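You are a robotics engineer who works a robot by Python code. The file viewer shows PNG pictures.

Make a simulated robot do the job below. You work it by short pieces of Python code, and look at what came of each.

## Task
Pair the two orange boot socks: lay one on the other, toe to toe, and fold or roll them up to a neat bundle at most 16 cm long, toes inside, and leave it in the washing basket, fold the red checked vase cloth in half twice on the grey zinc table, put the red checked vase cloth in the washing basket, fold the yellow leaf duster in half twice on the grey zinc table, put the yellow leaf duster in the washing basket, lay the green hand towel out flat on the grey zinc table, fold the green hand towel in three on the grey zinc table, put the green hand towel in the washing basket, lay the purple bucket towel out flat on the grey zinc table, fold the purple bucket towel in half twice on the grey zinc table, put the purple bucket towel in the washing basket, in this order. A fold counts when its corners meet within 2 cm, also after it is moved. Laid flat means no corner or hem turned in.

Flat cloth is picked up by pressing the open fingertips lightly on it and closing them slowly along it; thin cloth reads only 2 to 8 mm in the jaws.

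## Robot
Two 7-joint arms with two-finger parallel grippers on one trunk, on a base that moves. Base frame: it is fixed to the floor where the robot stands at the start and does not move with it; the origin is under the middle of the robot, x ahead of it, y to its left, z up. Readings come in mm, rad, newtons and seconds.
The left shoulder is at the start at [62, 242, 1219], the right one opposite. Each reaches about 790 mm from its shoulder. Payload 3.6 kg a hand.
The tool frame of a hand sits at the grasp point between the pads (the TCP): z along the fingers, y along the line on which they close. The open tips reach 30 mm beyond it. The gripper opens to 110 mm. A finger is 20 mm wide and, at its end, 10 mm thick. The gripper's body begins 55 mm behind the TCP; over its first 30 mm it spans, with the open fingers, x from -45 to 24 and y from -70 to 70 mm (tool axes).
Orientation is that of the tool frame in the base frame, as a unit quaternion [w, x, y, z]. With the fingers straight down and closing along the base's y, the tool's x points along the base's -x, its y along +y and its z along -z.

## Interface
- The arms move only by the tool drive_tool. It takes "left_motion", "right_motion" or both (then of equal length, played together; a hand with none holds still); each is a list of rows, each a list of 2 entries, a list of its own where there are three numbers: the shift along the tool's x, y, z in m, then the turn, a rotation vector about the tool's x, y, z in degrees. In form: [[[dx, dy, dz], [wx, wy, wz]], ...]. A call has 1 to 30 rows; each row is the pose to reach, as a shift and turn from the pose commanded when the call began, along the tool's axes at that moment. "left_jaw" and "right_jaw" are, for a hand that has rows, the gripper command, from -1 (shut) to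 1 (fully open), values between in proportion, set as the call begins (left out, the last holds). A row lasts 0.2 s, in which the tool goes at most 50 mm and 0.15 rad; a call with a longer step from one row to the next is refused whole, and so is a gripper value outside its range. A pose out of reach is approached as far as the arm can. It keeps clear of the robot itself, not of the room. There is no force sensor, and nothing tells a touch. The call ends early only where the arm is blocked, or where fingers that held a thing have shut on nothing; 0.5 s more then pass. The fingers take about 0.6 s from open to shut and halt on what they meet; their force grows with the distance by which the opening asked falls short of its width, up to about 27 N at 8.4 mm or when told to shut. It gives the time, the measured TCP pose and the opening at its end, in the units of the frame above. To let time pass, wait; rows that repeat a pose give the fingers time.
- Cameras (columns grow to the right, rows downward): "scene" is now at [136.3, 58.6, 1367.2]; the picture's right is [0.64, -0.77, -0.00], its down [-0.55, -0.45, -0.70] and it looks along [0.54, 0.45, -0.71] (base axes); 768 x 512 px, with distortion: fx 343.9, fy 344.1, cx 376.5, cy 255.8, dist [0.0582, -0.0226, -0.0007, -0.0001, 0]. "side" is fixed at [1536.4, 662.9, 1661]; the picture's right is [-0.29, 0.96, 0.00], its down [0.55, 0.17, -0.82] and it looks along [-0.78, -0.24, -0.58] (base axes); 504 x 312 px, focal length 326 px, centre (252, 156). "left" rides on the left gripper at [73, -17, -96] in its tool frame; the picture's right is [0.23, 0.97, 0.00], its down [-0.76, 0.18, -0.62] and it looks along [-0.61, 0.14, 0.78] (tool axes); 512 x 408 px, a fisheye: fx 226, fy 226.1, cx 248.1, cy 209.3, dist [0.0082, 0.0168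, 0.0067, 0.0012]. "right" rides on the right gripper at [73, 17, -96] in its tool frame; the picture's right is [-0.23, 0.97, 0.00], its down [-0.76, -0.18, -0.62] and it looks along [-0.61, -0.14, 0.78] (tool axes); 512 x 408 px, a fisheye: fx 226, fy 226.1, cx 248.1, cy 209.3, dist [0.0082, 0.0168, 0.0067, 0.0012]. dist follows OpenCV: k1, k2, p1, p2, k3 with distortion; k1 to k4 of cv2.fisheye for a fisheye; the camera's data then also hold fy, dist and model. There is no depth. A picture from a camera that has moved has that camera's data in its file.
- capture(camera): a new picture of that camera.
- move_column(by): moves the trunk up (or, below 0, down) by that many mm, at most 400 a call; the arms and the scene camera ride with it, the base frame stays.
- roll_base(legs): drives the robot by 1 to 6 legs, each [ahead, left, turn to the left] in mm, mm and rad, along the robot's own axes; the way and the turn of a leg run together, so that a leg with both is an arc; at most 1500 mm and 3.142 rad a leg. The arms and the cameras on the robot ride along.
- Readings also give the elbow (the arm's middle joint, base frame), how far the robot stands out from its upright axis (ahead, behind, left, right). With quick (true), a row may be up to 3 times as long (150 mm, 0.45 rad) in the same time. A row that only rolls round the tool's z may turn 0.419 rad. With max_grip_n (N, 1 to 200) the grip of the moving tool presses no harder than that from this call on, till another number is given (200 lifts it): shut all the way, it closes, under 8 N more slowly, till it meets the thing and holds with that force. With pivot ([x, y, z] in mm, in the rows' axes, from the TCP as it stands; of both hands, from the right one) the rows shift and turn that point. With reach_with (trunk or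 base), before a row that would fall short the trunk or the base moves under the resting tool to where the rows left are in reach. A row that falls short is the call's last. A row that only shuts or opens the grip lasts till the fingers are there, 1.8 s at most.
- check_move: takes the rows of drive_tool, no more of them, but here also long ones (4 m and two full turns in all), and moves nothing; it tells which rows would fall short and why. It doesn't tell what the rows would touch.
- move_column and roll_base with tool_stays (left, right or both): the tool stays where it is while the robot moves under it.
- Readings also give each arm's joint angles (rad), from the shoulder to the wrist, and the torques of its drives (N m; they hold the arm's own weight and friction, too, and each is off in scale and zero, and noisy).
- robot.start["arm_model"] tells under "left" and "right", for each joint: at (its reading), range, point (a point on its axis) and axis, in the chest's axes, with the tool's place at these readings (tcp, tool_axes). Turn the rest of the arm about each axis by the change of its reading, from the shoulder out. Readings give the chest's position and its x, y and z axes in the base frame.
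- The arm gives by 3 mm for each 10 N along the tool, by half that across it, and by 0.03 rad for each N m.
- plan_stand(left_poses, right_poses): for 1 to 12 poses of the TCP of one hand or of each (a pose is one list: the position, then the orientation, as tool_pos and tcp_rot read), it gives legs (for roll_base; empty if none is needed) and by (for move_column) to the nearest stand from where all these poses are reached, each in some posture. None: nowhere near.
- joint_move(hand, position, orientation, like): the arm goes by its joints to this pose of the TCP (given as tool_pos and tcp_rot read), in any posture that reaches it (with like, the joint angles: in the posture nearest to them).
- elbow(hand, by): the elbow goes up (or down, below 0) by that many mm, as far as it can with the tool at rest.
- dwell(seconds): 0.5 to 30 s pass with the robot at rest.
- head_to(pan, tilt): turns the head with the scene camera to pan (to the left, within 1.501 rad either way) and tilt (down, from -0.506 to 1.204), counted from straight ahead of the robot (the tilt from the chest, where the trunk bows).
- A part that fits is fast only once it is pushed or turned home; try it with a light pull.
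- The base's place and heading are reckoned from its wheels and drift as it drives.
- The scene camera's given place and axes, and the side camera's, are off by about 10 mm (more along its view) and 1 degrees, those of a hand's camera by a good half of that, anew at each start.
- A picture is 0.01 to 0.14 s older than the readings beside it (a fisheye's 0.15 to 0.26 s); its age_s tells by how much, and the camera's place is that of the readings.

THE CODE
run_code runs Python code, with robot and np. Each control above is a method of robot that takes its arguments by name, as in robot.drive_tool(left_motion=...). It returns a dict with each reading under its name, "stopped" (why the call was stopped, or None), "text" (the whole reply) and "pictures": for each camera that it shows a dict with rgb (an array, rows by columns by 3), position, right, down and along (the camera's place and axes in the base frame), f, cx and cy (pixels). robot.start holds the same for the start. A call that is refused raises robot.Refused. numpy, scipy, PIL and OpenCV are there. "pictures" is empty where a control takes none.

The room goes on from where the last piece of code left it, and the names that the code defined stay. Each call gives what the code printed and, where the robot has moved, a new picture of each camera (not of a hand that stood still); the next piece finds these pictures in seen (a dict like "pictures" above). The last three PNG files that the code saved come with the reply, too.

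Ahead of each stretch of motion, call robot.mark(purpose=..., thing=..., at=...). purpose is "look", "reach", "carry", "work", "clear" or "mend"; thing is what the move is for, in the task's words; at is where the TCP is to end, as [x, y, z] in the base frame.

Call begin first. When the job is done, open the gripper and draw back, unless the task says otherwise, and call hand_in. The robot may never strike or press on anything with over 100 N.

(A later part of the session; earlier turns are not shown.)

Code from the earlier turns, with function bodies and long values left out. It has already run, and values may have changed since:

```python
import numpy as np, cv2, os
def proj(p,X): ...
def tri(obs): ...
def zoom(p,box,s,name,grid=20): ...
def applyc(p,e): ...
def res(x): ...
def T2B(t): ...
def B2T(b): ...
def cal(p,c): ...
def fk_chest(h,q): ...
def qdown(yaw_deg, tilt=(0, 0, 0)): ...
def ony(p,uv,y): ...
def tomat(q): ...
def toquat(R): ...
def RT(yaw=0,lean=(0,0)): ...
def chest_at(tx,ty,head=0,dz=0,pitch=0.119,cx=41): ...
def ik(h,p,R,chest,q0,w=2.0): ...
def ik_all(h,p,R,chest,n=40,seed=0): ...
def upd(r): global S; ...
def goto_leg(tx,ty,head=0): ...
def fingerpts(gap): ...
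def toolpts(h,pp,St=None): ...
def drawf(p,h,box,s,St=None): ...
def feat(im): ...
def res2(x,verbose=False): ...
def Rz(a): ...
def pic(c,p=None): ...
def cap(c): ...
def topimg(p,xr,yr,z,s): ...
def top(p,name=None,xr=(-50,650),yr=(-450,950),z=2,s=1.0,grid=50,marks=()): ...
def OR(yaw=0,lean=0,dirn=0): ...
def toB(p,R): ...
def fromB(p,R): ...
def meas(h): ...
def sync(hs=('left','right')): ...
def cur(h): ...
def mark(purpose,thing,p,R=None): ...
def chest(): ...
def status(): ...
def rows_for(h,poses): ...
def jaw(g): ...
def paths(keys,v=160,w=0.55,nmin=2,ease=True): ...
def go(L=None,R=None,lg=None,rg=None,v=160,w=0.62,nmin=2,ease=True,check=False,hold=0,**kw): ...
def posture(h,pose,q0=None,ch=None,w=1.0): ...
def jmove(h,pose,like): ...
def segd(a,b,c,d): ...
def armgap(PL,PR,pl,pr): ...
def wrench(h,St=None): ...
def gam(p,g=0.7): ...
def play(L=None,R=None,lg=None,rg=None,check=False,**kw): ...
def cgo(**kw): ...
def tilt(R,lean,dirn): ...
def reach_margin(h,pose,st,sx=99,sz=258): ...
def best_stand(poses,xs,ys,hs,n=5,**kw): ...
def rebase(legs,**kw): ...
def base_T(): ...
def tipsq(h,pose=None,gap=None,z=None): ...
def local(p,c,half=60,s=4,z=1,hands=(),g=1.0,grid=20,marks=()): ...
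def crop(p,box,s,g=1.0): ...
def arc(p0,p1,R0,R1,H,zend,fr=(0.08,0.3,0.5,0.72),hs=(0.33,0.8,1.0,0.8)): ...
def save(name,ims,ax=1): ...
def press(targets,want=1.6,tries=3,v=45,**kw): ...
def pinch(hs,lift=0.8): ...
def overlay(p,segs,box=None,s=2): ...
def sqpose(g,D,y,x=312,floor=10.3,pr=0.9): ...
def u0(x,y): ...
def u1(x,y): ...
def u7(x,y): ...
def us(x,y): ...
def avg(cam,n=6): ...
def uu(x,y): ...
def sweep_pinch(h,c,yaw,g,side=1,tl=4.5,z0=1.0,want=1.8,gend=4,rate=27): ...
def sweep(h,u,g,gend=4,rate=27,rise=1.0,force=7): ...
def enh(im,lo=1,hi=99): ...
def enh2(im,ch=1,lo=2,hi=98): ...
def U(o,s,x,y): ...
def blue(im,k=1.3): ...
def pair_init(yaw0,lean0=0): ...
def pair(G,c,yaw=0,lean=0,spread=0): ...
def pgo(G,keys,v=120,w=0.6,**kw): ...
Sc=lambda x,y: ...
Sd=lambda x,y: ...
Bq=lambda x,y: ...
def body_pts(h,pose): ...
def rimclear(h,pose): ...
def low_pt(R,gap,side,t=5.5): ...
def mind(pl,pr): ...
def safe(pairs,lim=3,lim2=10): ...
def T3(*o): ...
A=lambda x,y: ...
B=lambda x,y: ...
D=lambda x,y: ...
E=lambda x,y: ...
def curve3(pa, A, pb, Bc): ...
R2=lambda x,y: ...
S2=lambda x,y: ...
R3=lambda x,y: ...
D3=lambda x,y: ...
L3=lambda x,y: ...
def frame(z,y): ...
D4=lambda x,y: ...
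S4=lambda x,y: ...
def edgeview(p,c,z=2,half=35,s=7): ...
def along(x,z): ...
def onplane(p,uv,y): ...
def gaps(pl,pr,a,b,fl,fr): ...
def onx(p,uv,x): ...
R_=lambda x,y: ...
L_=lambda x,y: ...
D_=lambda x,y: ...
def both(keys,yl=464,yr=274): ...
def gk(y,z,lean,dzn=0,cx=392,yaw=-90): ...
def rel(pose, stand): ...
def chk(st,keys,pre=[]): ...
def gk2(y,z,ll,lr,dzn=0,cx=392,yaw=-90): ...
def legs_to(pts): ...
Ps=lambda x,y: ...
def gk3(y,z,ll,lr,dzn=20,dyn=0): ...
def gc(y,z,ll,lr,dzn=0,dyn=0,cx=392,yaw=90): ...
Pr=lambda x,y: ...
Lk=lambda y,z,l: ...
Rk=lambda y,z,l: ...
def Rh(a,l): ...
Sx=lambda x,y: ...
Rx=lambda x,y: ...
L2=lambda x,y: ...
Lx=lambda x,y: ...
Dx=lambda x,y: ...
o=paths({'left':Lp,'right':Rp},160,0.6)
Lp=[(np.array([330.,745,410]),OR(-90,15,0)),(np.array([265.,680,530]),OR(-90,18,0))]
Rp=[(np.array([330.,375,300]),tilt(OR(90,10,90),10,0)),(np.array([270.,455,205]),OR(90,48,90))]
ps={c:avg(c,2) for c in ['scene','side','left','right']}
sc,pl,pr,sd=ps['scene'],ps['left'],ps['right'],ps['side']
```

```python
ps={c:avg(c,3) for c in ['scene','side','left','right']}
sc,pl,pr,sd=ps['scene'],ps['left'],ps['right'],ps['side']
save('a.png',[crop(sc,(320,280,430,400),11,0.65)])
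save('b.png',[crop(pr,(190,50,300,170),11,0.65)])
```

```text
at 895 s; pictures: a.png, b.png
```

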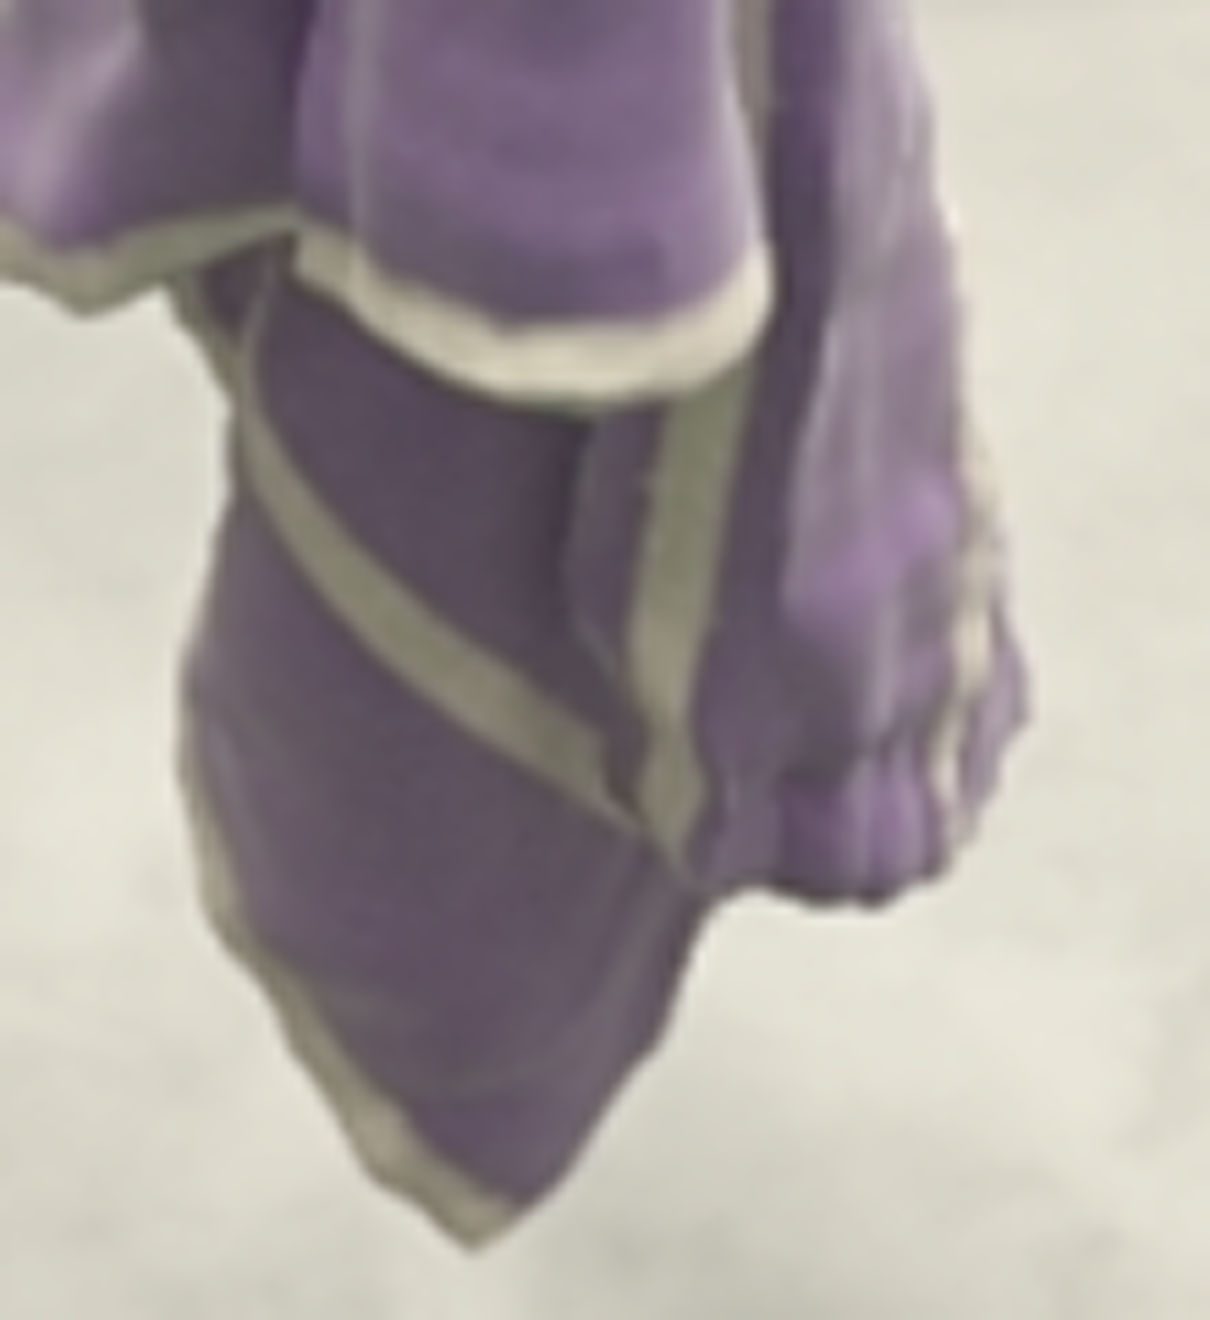

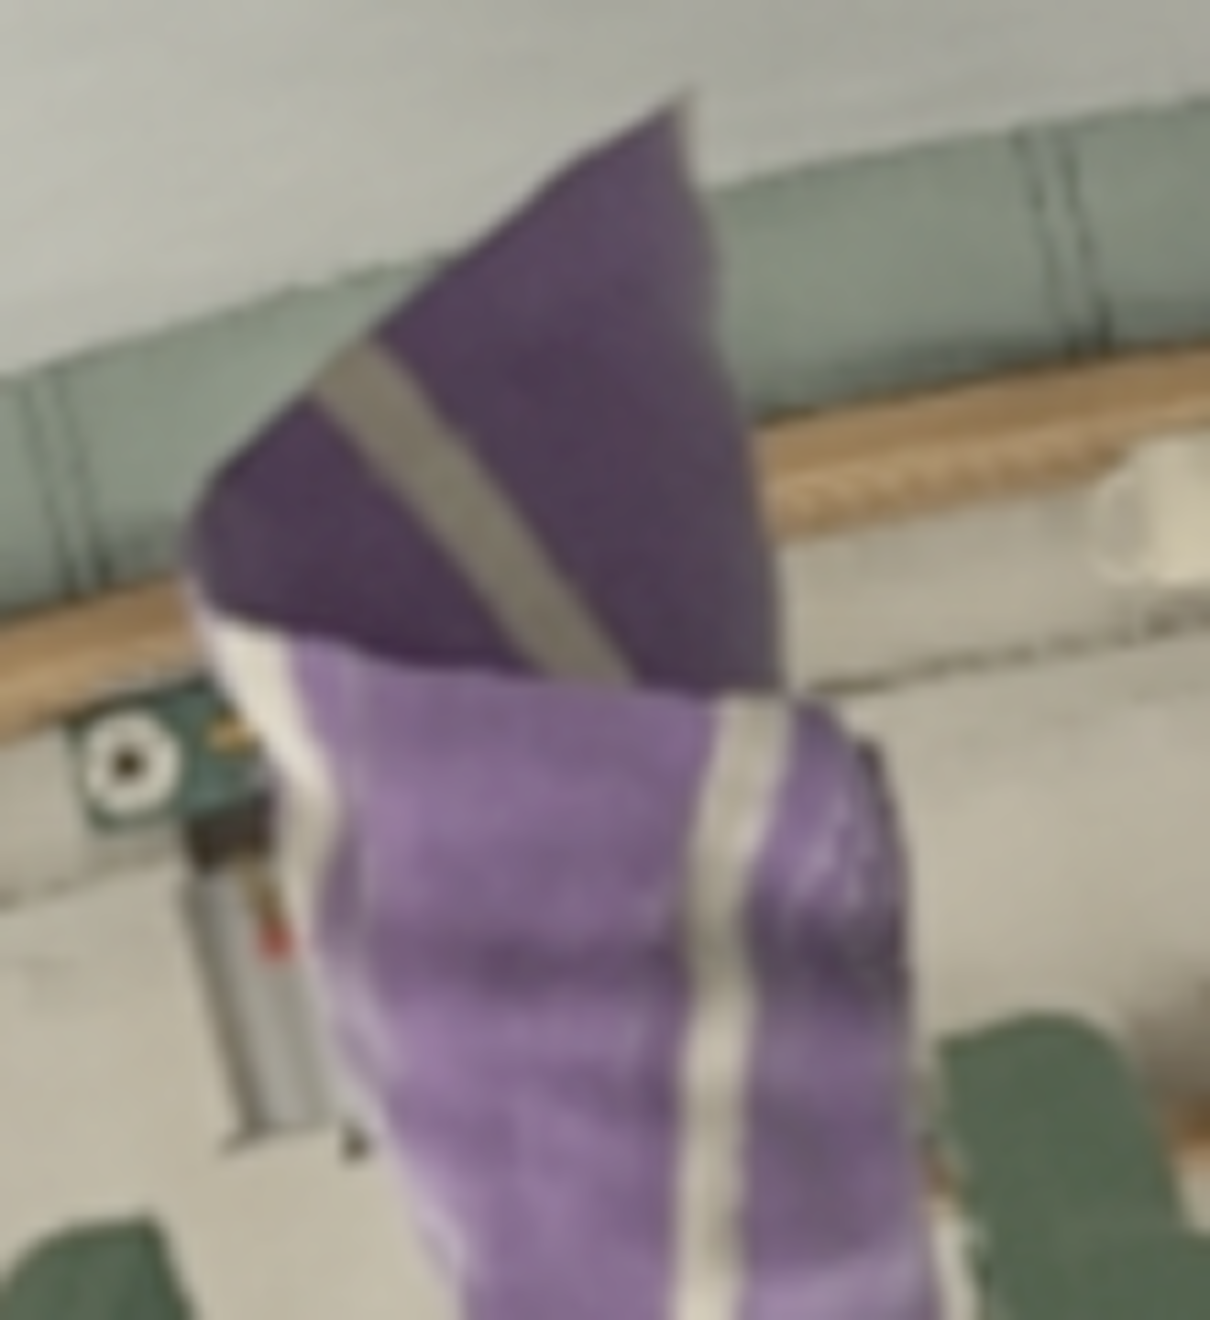

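```python
Sx=lambda x,y:(sc,U((320,280),11,x,y)); Rx=lambda x,y:(pr,U((190,50),11,x,y))
pts={}
for n,a,b in [('s2',(950,840),(755,700)),('fold',(880,905),(835,715)),('s1',(660,835),(865,745)),('C1',(605,790),(865,745)),('s3',(1022,720),(240,625)),('C2',(475,1250),(688,92))]:
    pts[n],e=T3(Sx(*a),Rx(*b)); print(n,pts[n],e)
tipL,R0=cur('left')
for a in (120,140):
    Z=Rz(np.radians(a)); print(a,{n:(Z@(p-tipL)+tipL).round() for n,p in pts.items()})
for a,l in [(140,20),(130,20),(140,10)]:
    Lp=[(tipL,Rz(np.radians(a/2))@OR(-90,(20+l)/2,0)),(tipL,Rz(np.radians(a))@OR(-90,l,0))]
    print(a,l,go(L=Lp,check=True)[:200])
```

```text
s2 [228.  548.2 129.9] [0.4 0.4]
fold [217.8 559.8 132.2] [1.6 1.6]
s1 [218.6 592.6 139.8] [3.9 3.9]
C1 [221.1 600.7 141.9] [7.3 7.3]
s3 [273.1 531.2 106.3] [5.7 5.7]
C2 [215.4 623.7  39.9] [3. 3.]
120 {'s2': array([309., 665., 130.]), 'fold': array([304., 650., 132.]), 's1': array([276., 634., 140.]), 'C1': array([267., 633., 142.]), 's3': array([302., 712., 106.]), 'C2': array([250., 616.,  40.])}
140 {'s2': array([293., 688., 130.]), 'fold': array([293., 673., 132.]), 's1': array([272., 648., 140.]), 'C1': array([264., 644., 142.]), 's3': array([269., 730., 106.]), 'C2': array([254., 622.,  40.])}
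check (21 rows): left hand would fall short: row 8, 9, 10, 11, 12, 13, 14, 15, 16, 17, 18, 19, 20, 21 (row 8: joint 5 at its end (1 is at the shoulder); short by 1.0 mm and 0.087 rad; the last pose is in reach with the trunk moved by 100.0 mm; with reach_with the robot looks for a place from which the rows are in reach)
140 20 left hand would fall short: row 8, 9, 10, 11, 12, 13, 14, 15, 16, 17, 18, 19, 20, 21 (row 8: joint 5 at its end (1 is at the shoulder); short by 1.0 mm and 0.087 rad; the last pose is in reach with th
check (20 rows): left hand would fall short: row 8, 9, 10, 11, 12, 13, 14, 15, 16, 17, 18, 19, 20 (row 8: joint 5 at its end (1 is at the shoulder); short by 1.0 mm and 0.052 rad; the last pose is in reach with the trunk moved by 100.0 mm; with reach_with the robot looks for a place from which the rows are in reach)
130 20 left hand would fall short: row 8, 9, 10, 11, 12, 13, 14, 15, 16, 17, 18, 19, 20 (row 8: joint 5 at its end (1 is at the shoulder); short by 1.0 mm and 0.052 rad; the last pose is in reach with the tr
check (21 rows): left hand would fall short: row 8, 9, 10, 11, 12, 13, 14, 15, 16, 17, 18, 19, 20, 21 (row 8: joint 5 at its end (1 is at the shoulder); short by 1.0 mm and 0.105 rad; another posture of the arm reaches the last pose; with reach_with the robot looks for a place from which the rows are in reach)
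140 10 left hand would fall short: row 8, 9, 10, 11, 12, 13, 14, 15, 16, 17, 18, 19, 20, 21 (row 8: joint 5 at its end (1 is at the shoulder); short by 1.0 mm and 0.105 rad; another posture of the arm reache
at 895 s; pictures: scene, side
```

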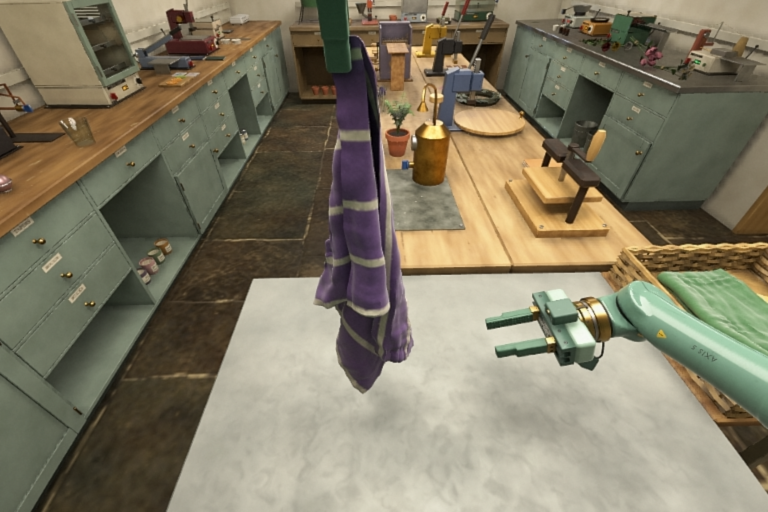

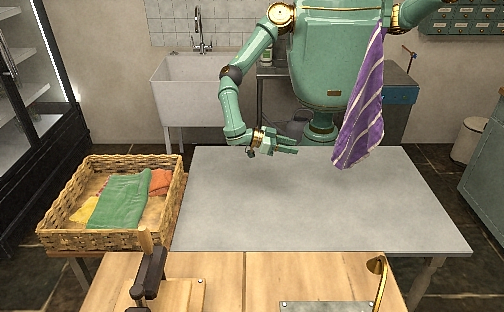

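```python
tip2=np.array([215.,615,565])
for a,l,d in [(135,20,0),(135,12,0),(135,12,30),(135,5,0),(125,15,-30)]:
    Lp=[((tipL+tip2)/2,OR(-90+a/2,(20+l)/2,d/2)),(tip2,OR(-90+a,l,d))]
    print(a,l,d,go(L=Lp,check=True)[:60])
```

```text
135 20 0 every row is in reach
135 12 0 every row is in reach
135 12 30 every row is in reach
check (21 rows): left hand would fall short: row 18, 19, 20, 21 (row 18: joint 5 at its end (1 is at the shoulder); short by 3.0 mm and 0.052 rad; another posture of the arm reaches the last pose; with reach_with the robot looks for a place from which the rows are in reach)
135 5 0 left hand would fall short: row 18, 19, 20, 21 (row 18: join
125 15 -30 every row is in reach
at 895 s; pictures: scene, side
```

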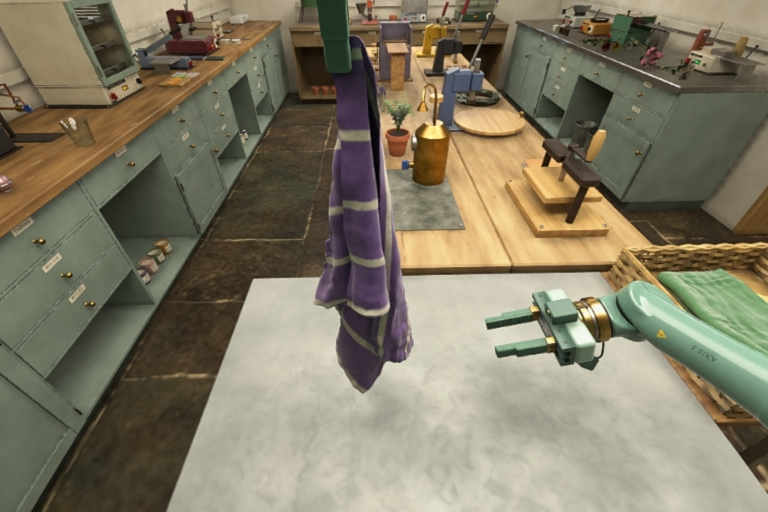

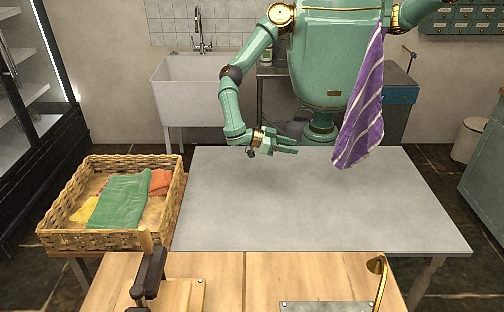

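```python
Lp=[((tipL+tip2)/2,OR(-22,16,15)),(tip2,OR(45,12,30))]
Rp=[(np.array([238.,430,158]),OR(87,78,87)),(np.array([228.,455,156]),OR(82,80,82))]
mark('mend','purple bucket towel',tip2,Lp[-1][1])
cgo(L=Lp,R=Rp,v=100,w=0.62)
upd(robot.dwell(seconds=1.0))
status()
_=avg('side',2)
ps={c:avg(c,2) for c in ['scene','side','left','right']}
sc,pl,pr,sd=ps['scene'],ps['left'],ps['right'],ps['side']
save('a.png',[crop(sd,(310,70,410,190),10,0.85)])
save('b.png',[crop(sc,(300,200,450,430),6,0.7)])
save('c.png',[crop(pr,(160,20,340,250),6,0.7)])
```

```text
left tip [215.9 615.1 566.1] err [0.9 0.1 1.1] rot [-0.1 -0.6  0.2] gap 1.8 q [ 2.29  0.07 -1.6   1.15  2.86 -2.37  2.78] tau [12.9  3.   3.  -3.8 -0.2 -0.1  0.1] el [ 45. 833. 686.]
right tip [227.5 453.2 157.2] err [-0.5 -1.8  1.2] rot [-0.2  0.3  0.1] gap 44.2 q [ 0.41  0.61 -0.49  1.32  2.53 -1.4  -1.23] tau [10.3  5.2  5.3  4.4  0.6  0.3  0. ] el [-83. 192. 254.]
at 902 s; pictures: scene, right, left, side, a.png, b.png, c.png
```

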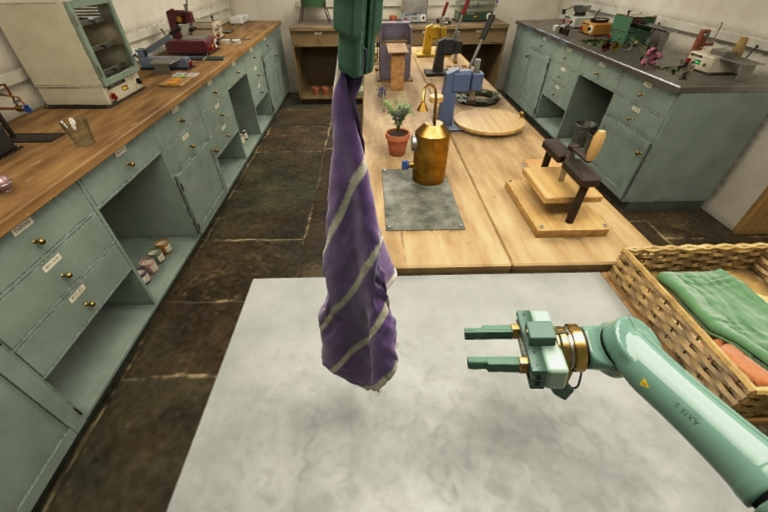

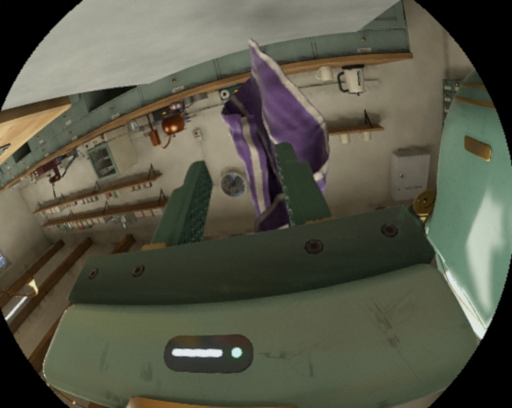

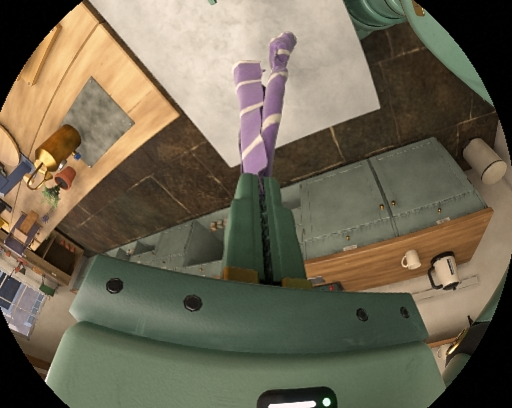

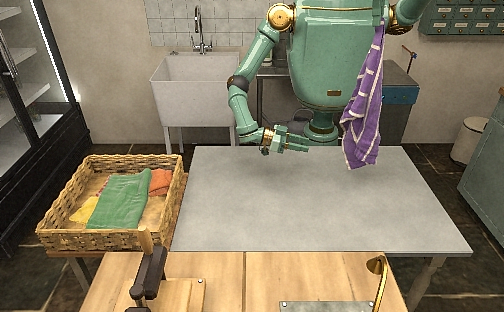

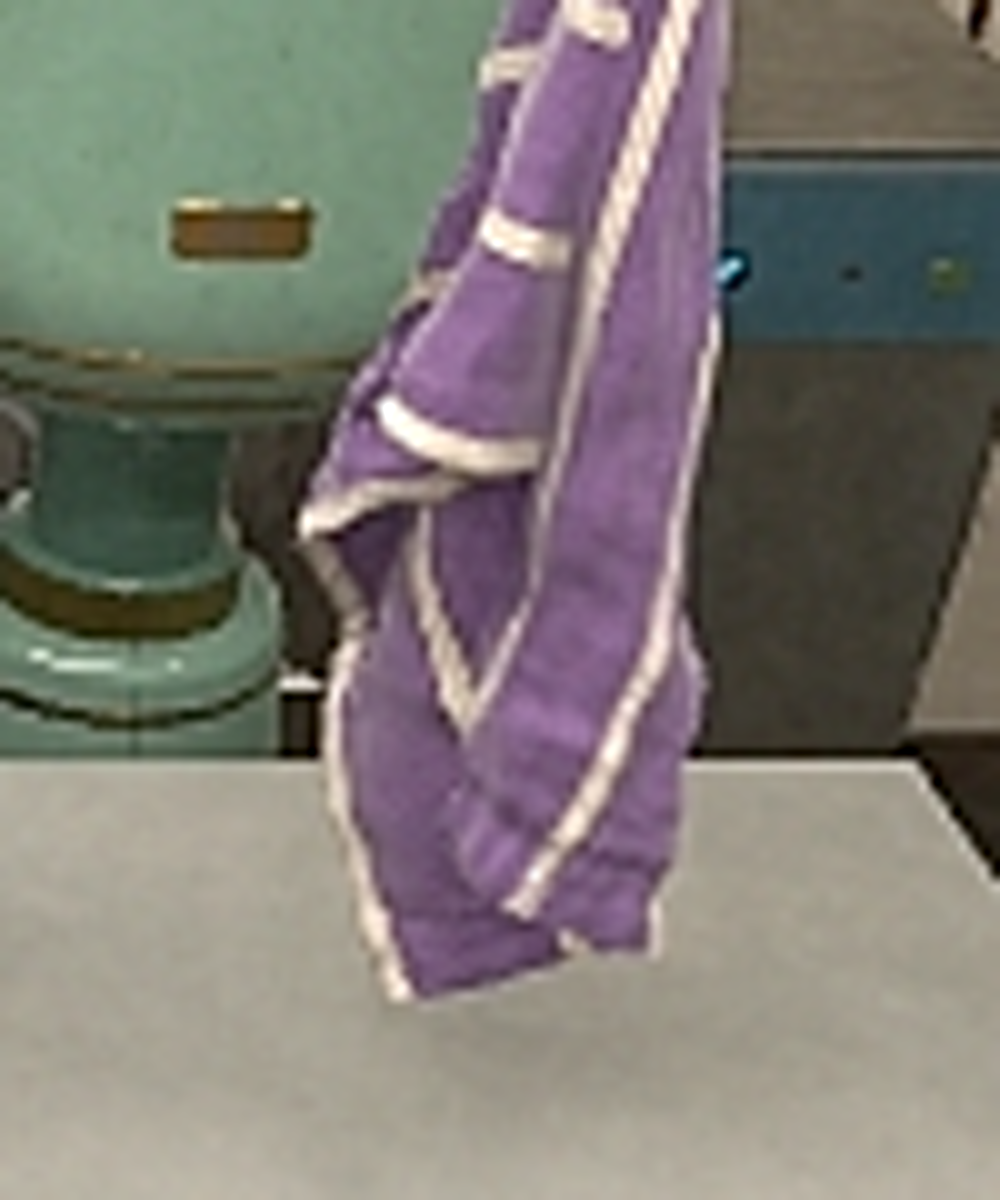

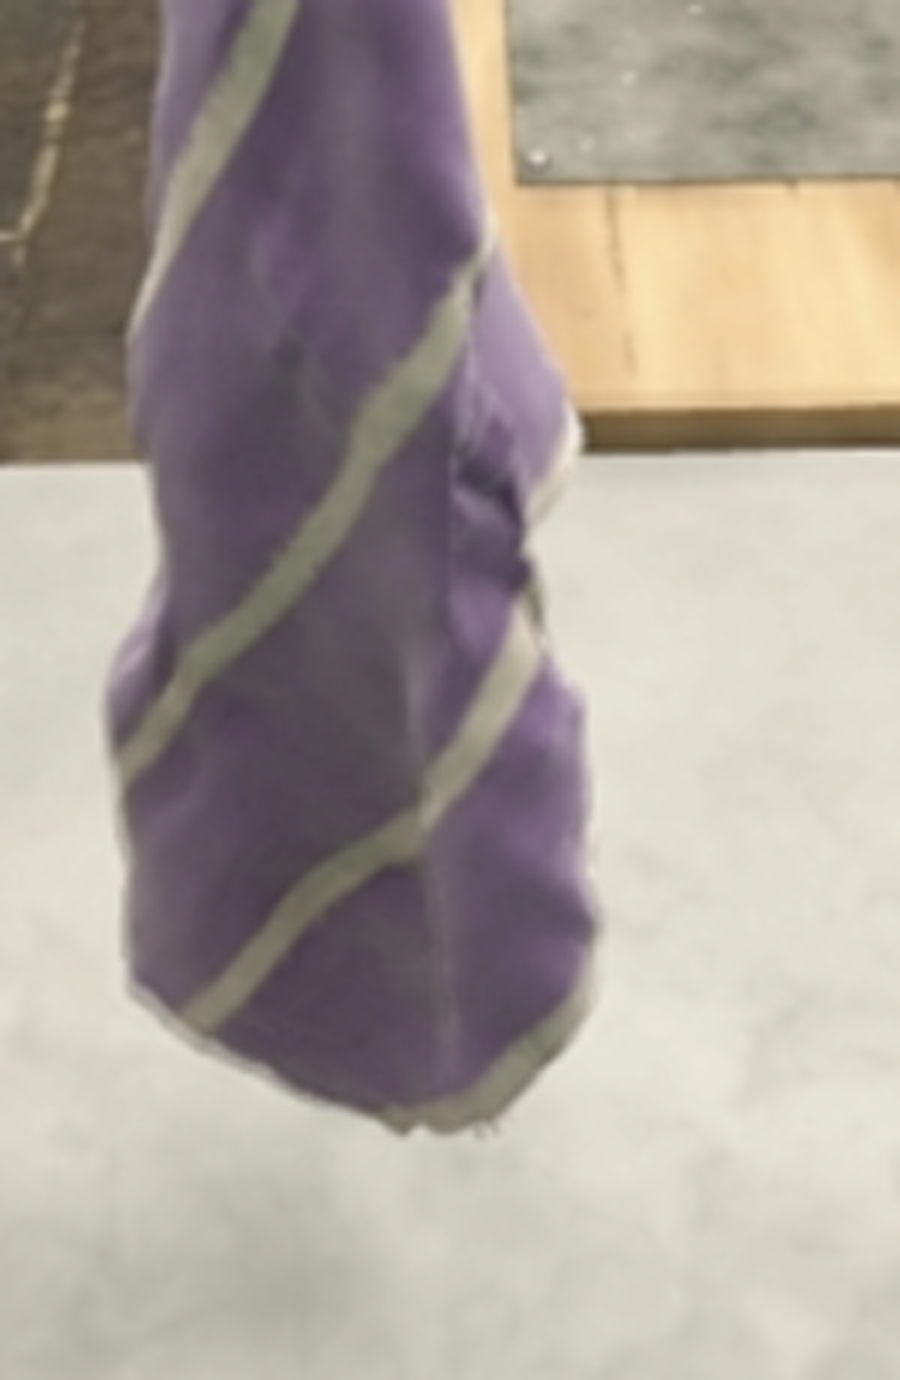

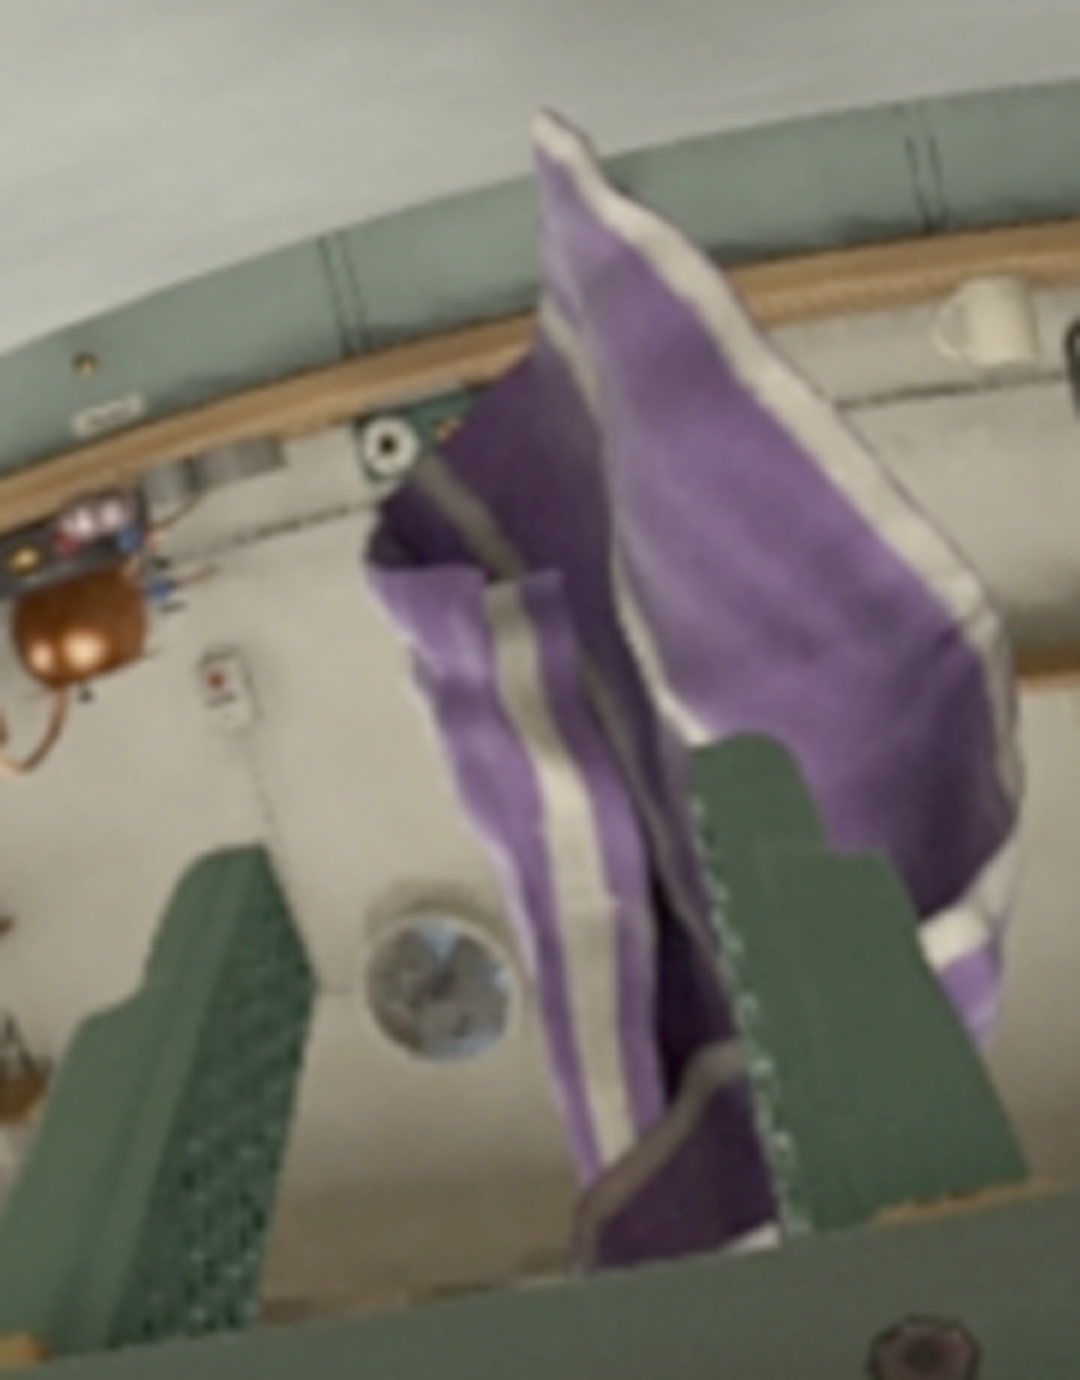

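```python
ps={c:avg(c,6) for c in ['scene','side','right']}
sc,pr,sd=ps['scene'],ps['right'],ps['side']
im=crop(sd,(280,120,390,180),15,0.85).copy()
for a in tipsq('right'):
    for q in (proj(sd,a)-[280,120]+.5)*15: cv2.circle(im,tuple(int(v) for v in q),4,(255,0,0),-1)
save('a.png',[im])
save('b.png',[crop(pr,(210,60,310,190),11,0.7)])
```

```text
at 903 s; pictures: a.png, b.png
```

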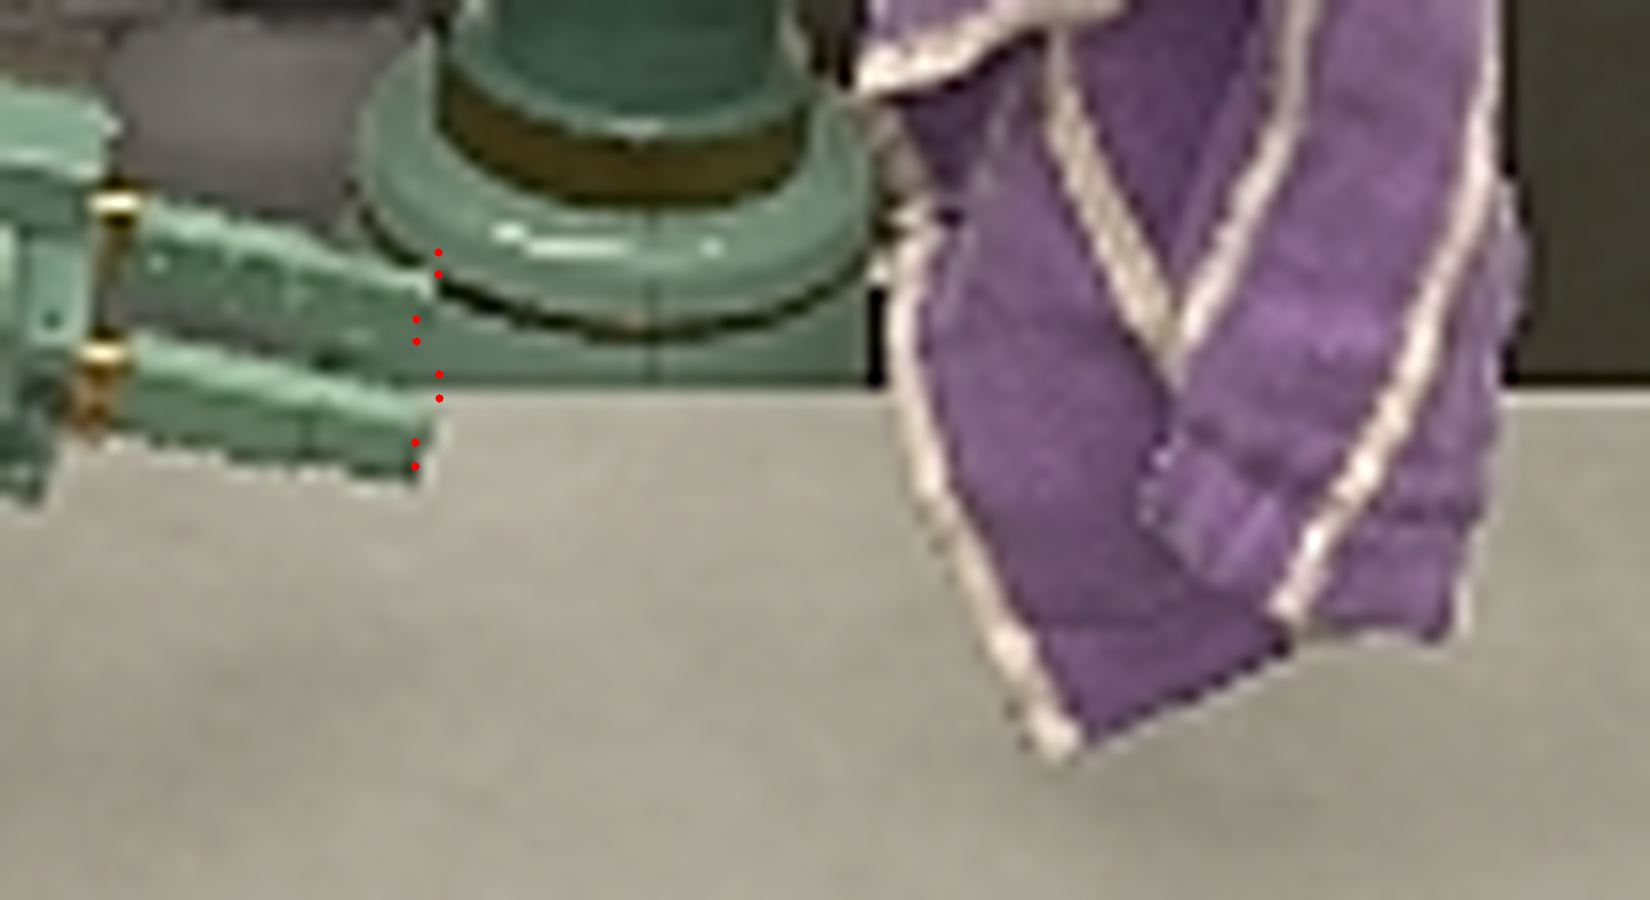

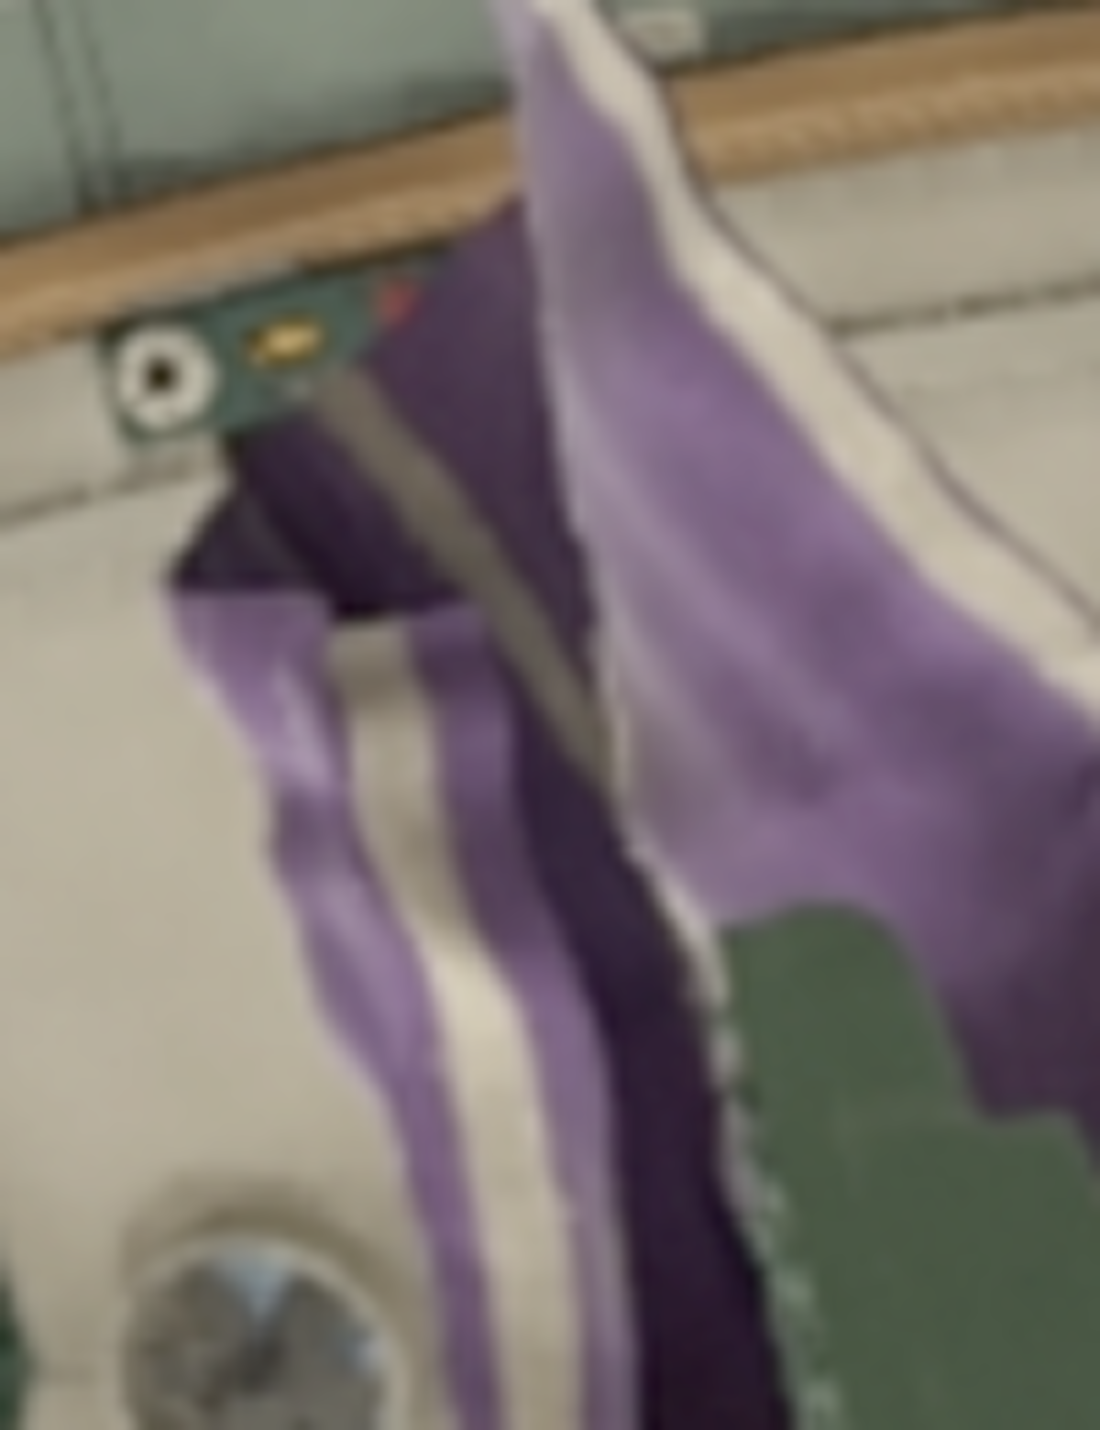

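```python
Dx=lambda x,y:(sd,U((280,120),15,x-0,y-22)); Rx=lambda x,y:(pr,U((210,60),11,x,y))
print('s2',T3(Dx(1287,610),Rx(172,590)))
print('s3',T3(Dx(1460,630),Rx(335,390)))
print('bend',T3(Dx(1145,510),Rx(325,598)))
print('C1',T3(Dx(1160,440),Rx(487,600)),T3(Dx(1165,400),Rx(487,600)))
print('edge',T3(Dx(1178,270),Rx(585,990)),T3(Dx(1215,150),Rx(625,1200)))
for y in (605,615,625):
    print(y,[ony(pr,[Rx(*a)[1]],y).round(0).tolist()[0] for a in [(325,598),(370,622),(410,612),(487,600),(515,760),(585,990),(625,1200)]])
print('C2 sheet silhouette')
for y in (600,620,640):
    print(y,[ony(pr,[Rx(*a)[1]],y).round(0).tolist()[0] for a in [(545,350),(595,620),(630,840),(710,980)]])
save('a.png',[crop(sc,(305,260,420,410),10,0.7)])
print(pr['position'])
```

```text
s2 (array([286.6, 647.5, 132. ]), array([0.2, 0.2]))
s3 (array([268.4, 697.7, 111.4]), array([1.2, 1.2]))
bend (array([258.8, 620.4, 138.1]), array([2.3, 2.3]))
C1 (array([240.2, 627.7, 144.1]), array([3.5, 3.5])) (array([237.8, 628.6, 148.2]), array([8.3, 8.3]))
edge (array([239.2, 623.4, 193.1]), array([1.8, 1.8])) (array([239.6, 626.4, 224.1]), array([3.3, 3.3]))
605 [[257.0, 605.0, 135.0], [252.0, 605.0, 139.0], [247.0, 605.0, 139.0], [238.0, 605.0, 139.0], [239.0, 605.0, 158.0], [237.0, 605.0, 187.0], [238.0, 605.0, 214.0]]
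615 [[259.0, 615.0, 136.0], [254.0, 615.0, 140.0], [249.0, 615.0, 140.0], [240.0, 615.0, 140.0], [241.0, 615.0, 160.0], [239.0, 615.0, 189.0], [239.0, 615.0, 217.0]]
625 [[261.0, 625.0, 136.0], [256.0, 625.0, 141.0], [251.0, 625.0, 140.0], [242.0, 625.0, 141.0], [243.0, 625.0, 161.0], [240.0, 625.0, 192.0], [241.0, 625.0, 221.0]]
C2 sheet silhouette
600 [[225.0, 600.0, 113.0], [226.0, 600.0, 143.0], [227.0, 600.0, 169.0], [222.0, 600.0, 187.0]]
620 [[227.0, 620.0, 112.0], [229.0, 620.0, 145.0], [230.0, 620.0, 173.0], [224.0, 620.0, 192.0]]
640 [[230.0, 640.0, 112.0], [231.0, 640.0, 147.0], [233.0, 640.0, 177.0], [226.0, 640.0, 197.0]]
[189.89398373 319.84699196 116.25587609]
at 903 s; pictures: a.png
```

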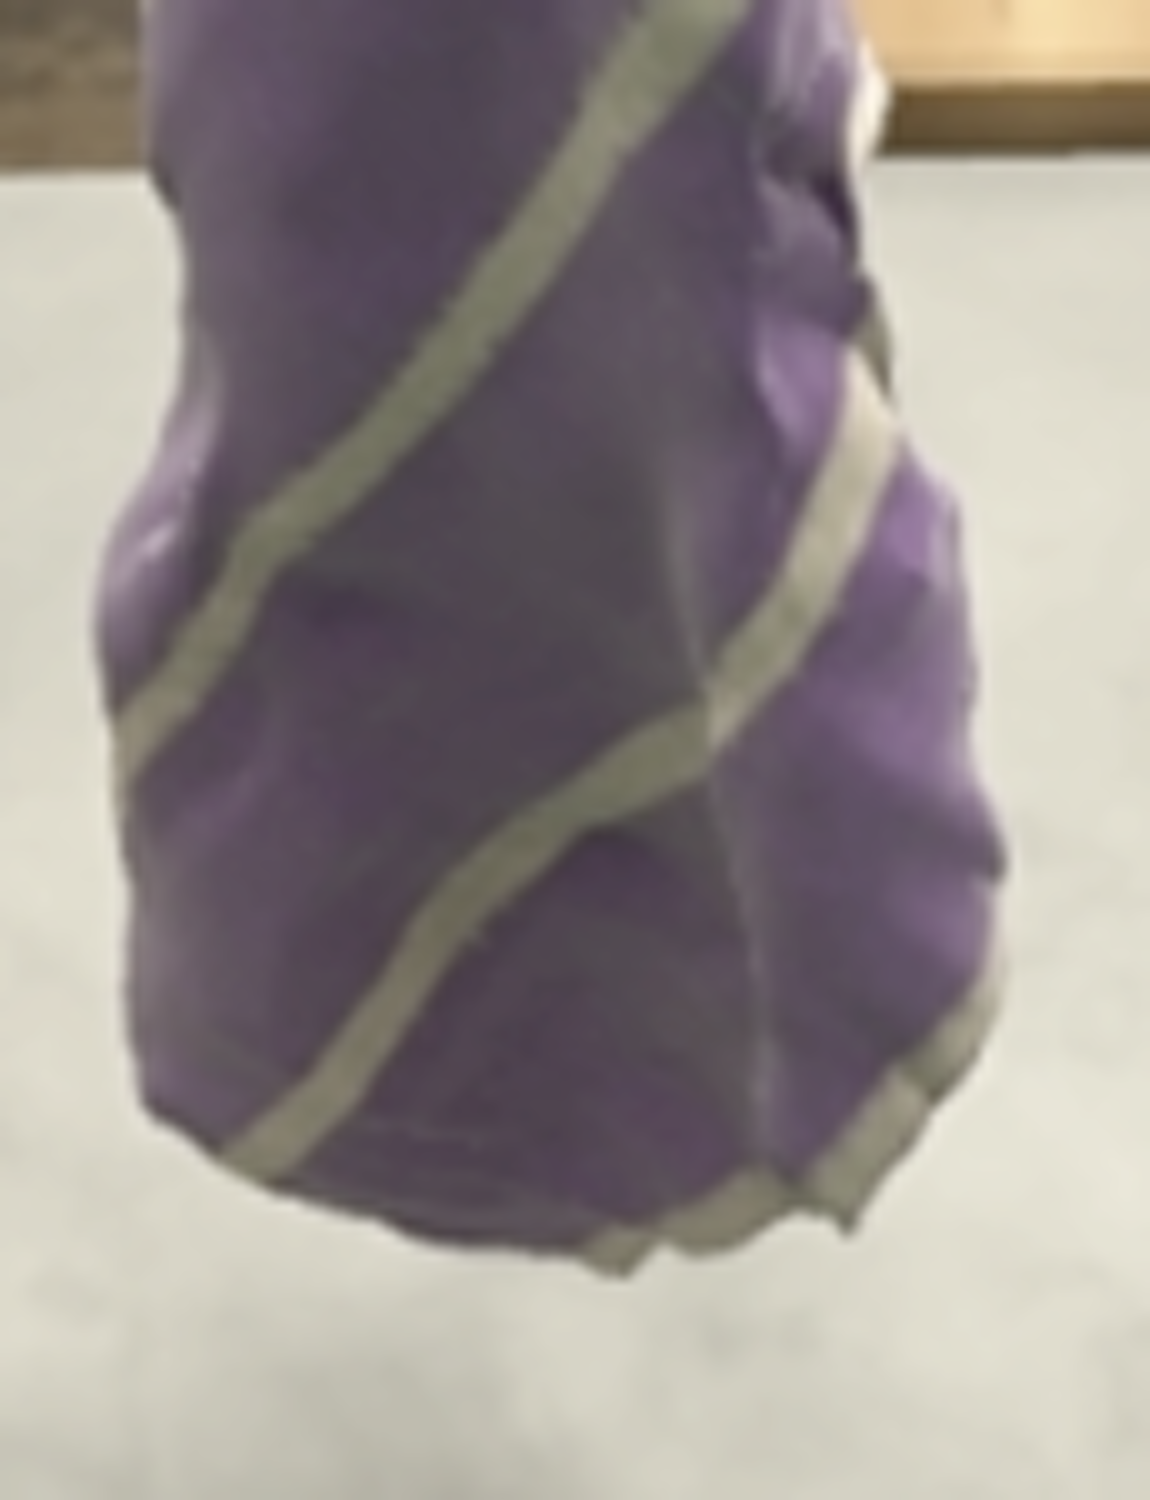

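```python
RG=OR(80,80,80)
Rp=[(np.array([258.,560,157]),RG),(np.array([268.,602,155]),RG),(np.array([257.,609,154]),RG)]
print(go(R=Rp+[(np.array([268.,634,150]),OR(55,80,55))],check=True)[:200])
mark('reach','purple bucket towel',(265,640,150),RG)
cgo(R=Rp,v=[120,80,35])
status()
ps={c:avg(c,3) for c in ['side','right']}
pr,sd=ps['right'],ps['side']
save('a.png',[crop(pr,(150,40,390,260),6,0.7)])
save('b.png',[crop(sd,(310,120,390,180),16,0.85)])
```

```text
every row is in reach
left tip [215.9 615.1 566.1] err [0.9 0.1 1.1] rot [-0.1 -0.6  0.2] gap 1.8 q [ 2.29  0.07 -1.6   1.15  2.86 -2.37  2.78] tau [12.8  3.5  3.  -4.1 -0.2 -0.1  0.2] el [ 45. 833. 686.]
right tip [256.4 607.6 154.5] err [-0.6 -1.4  0.5] rot [-0.1  0.4  0.2] gap 44.2 q [ 0.51  0.3  -0.61  1.28  2.18 -1.12 -1.18] tau [11.5  0.4  4.2  5.3  0.6  0.3  0. ] el [-44. 281. 231.]
at 906 s; pictures: scene, right, side, a.png, b.png
```

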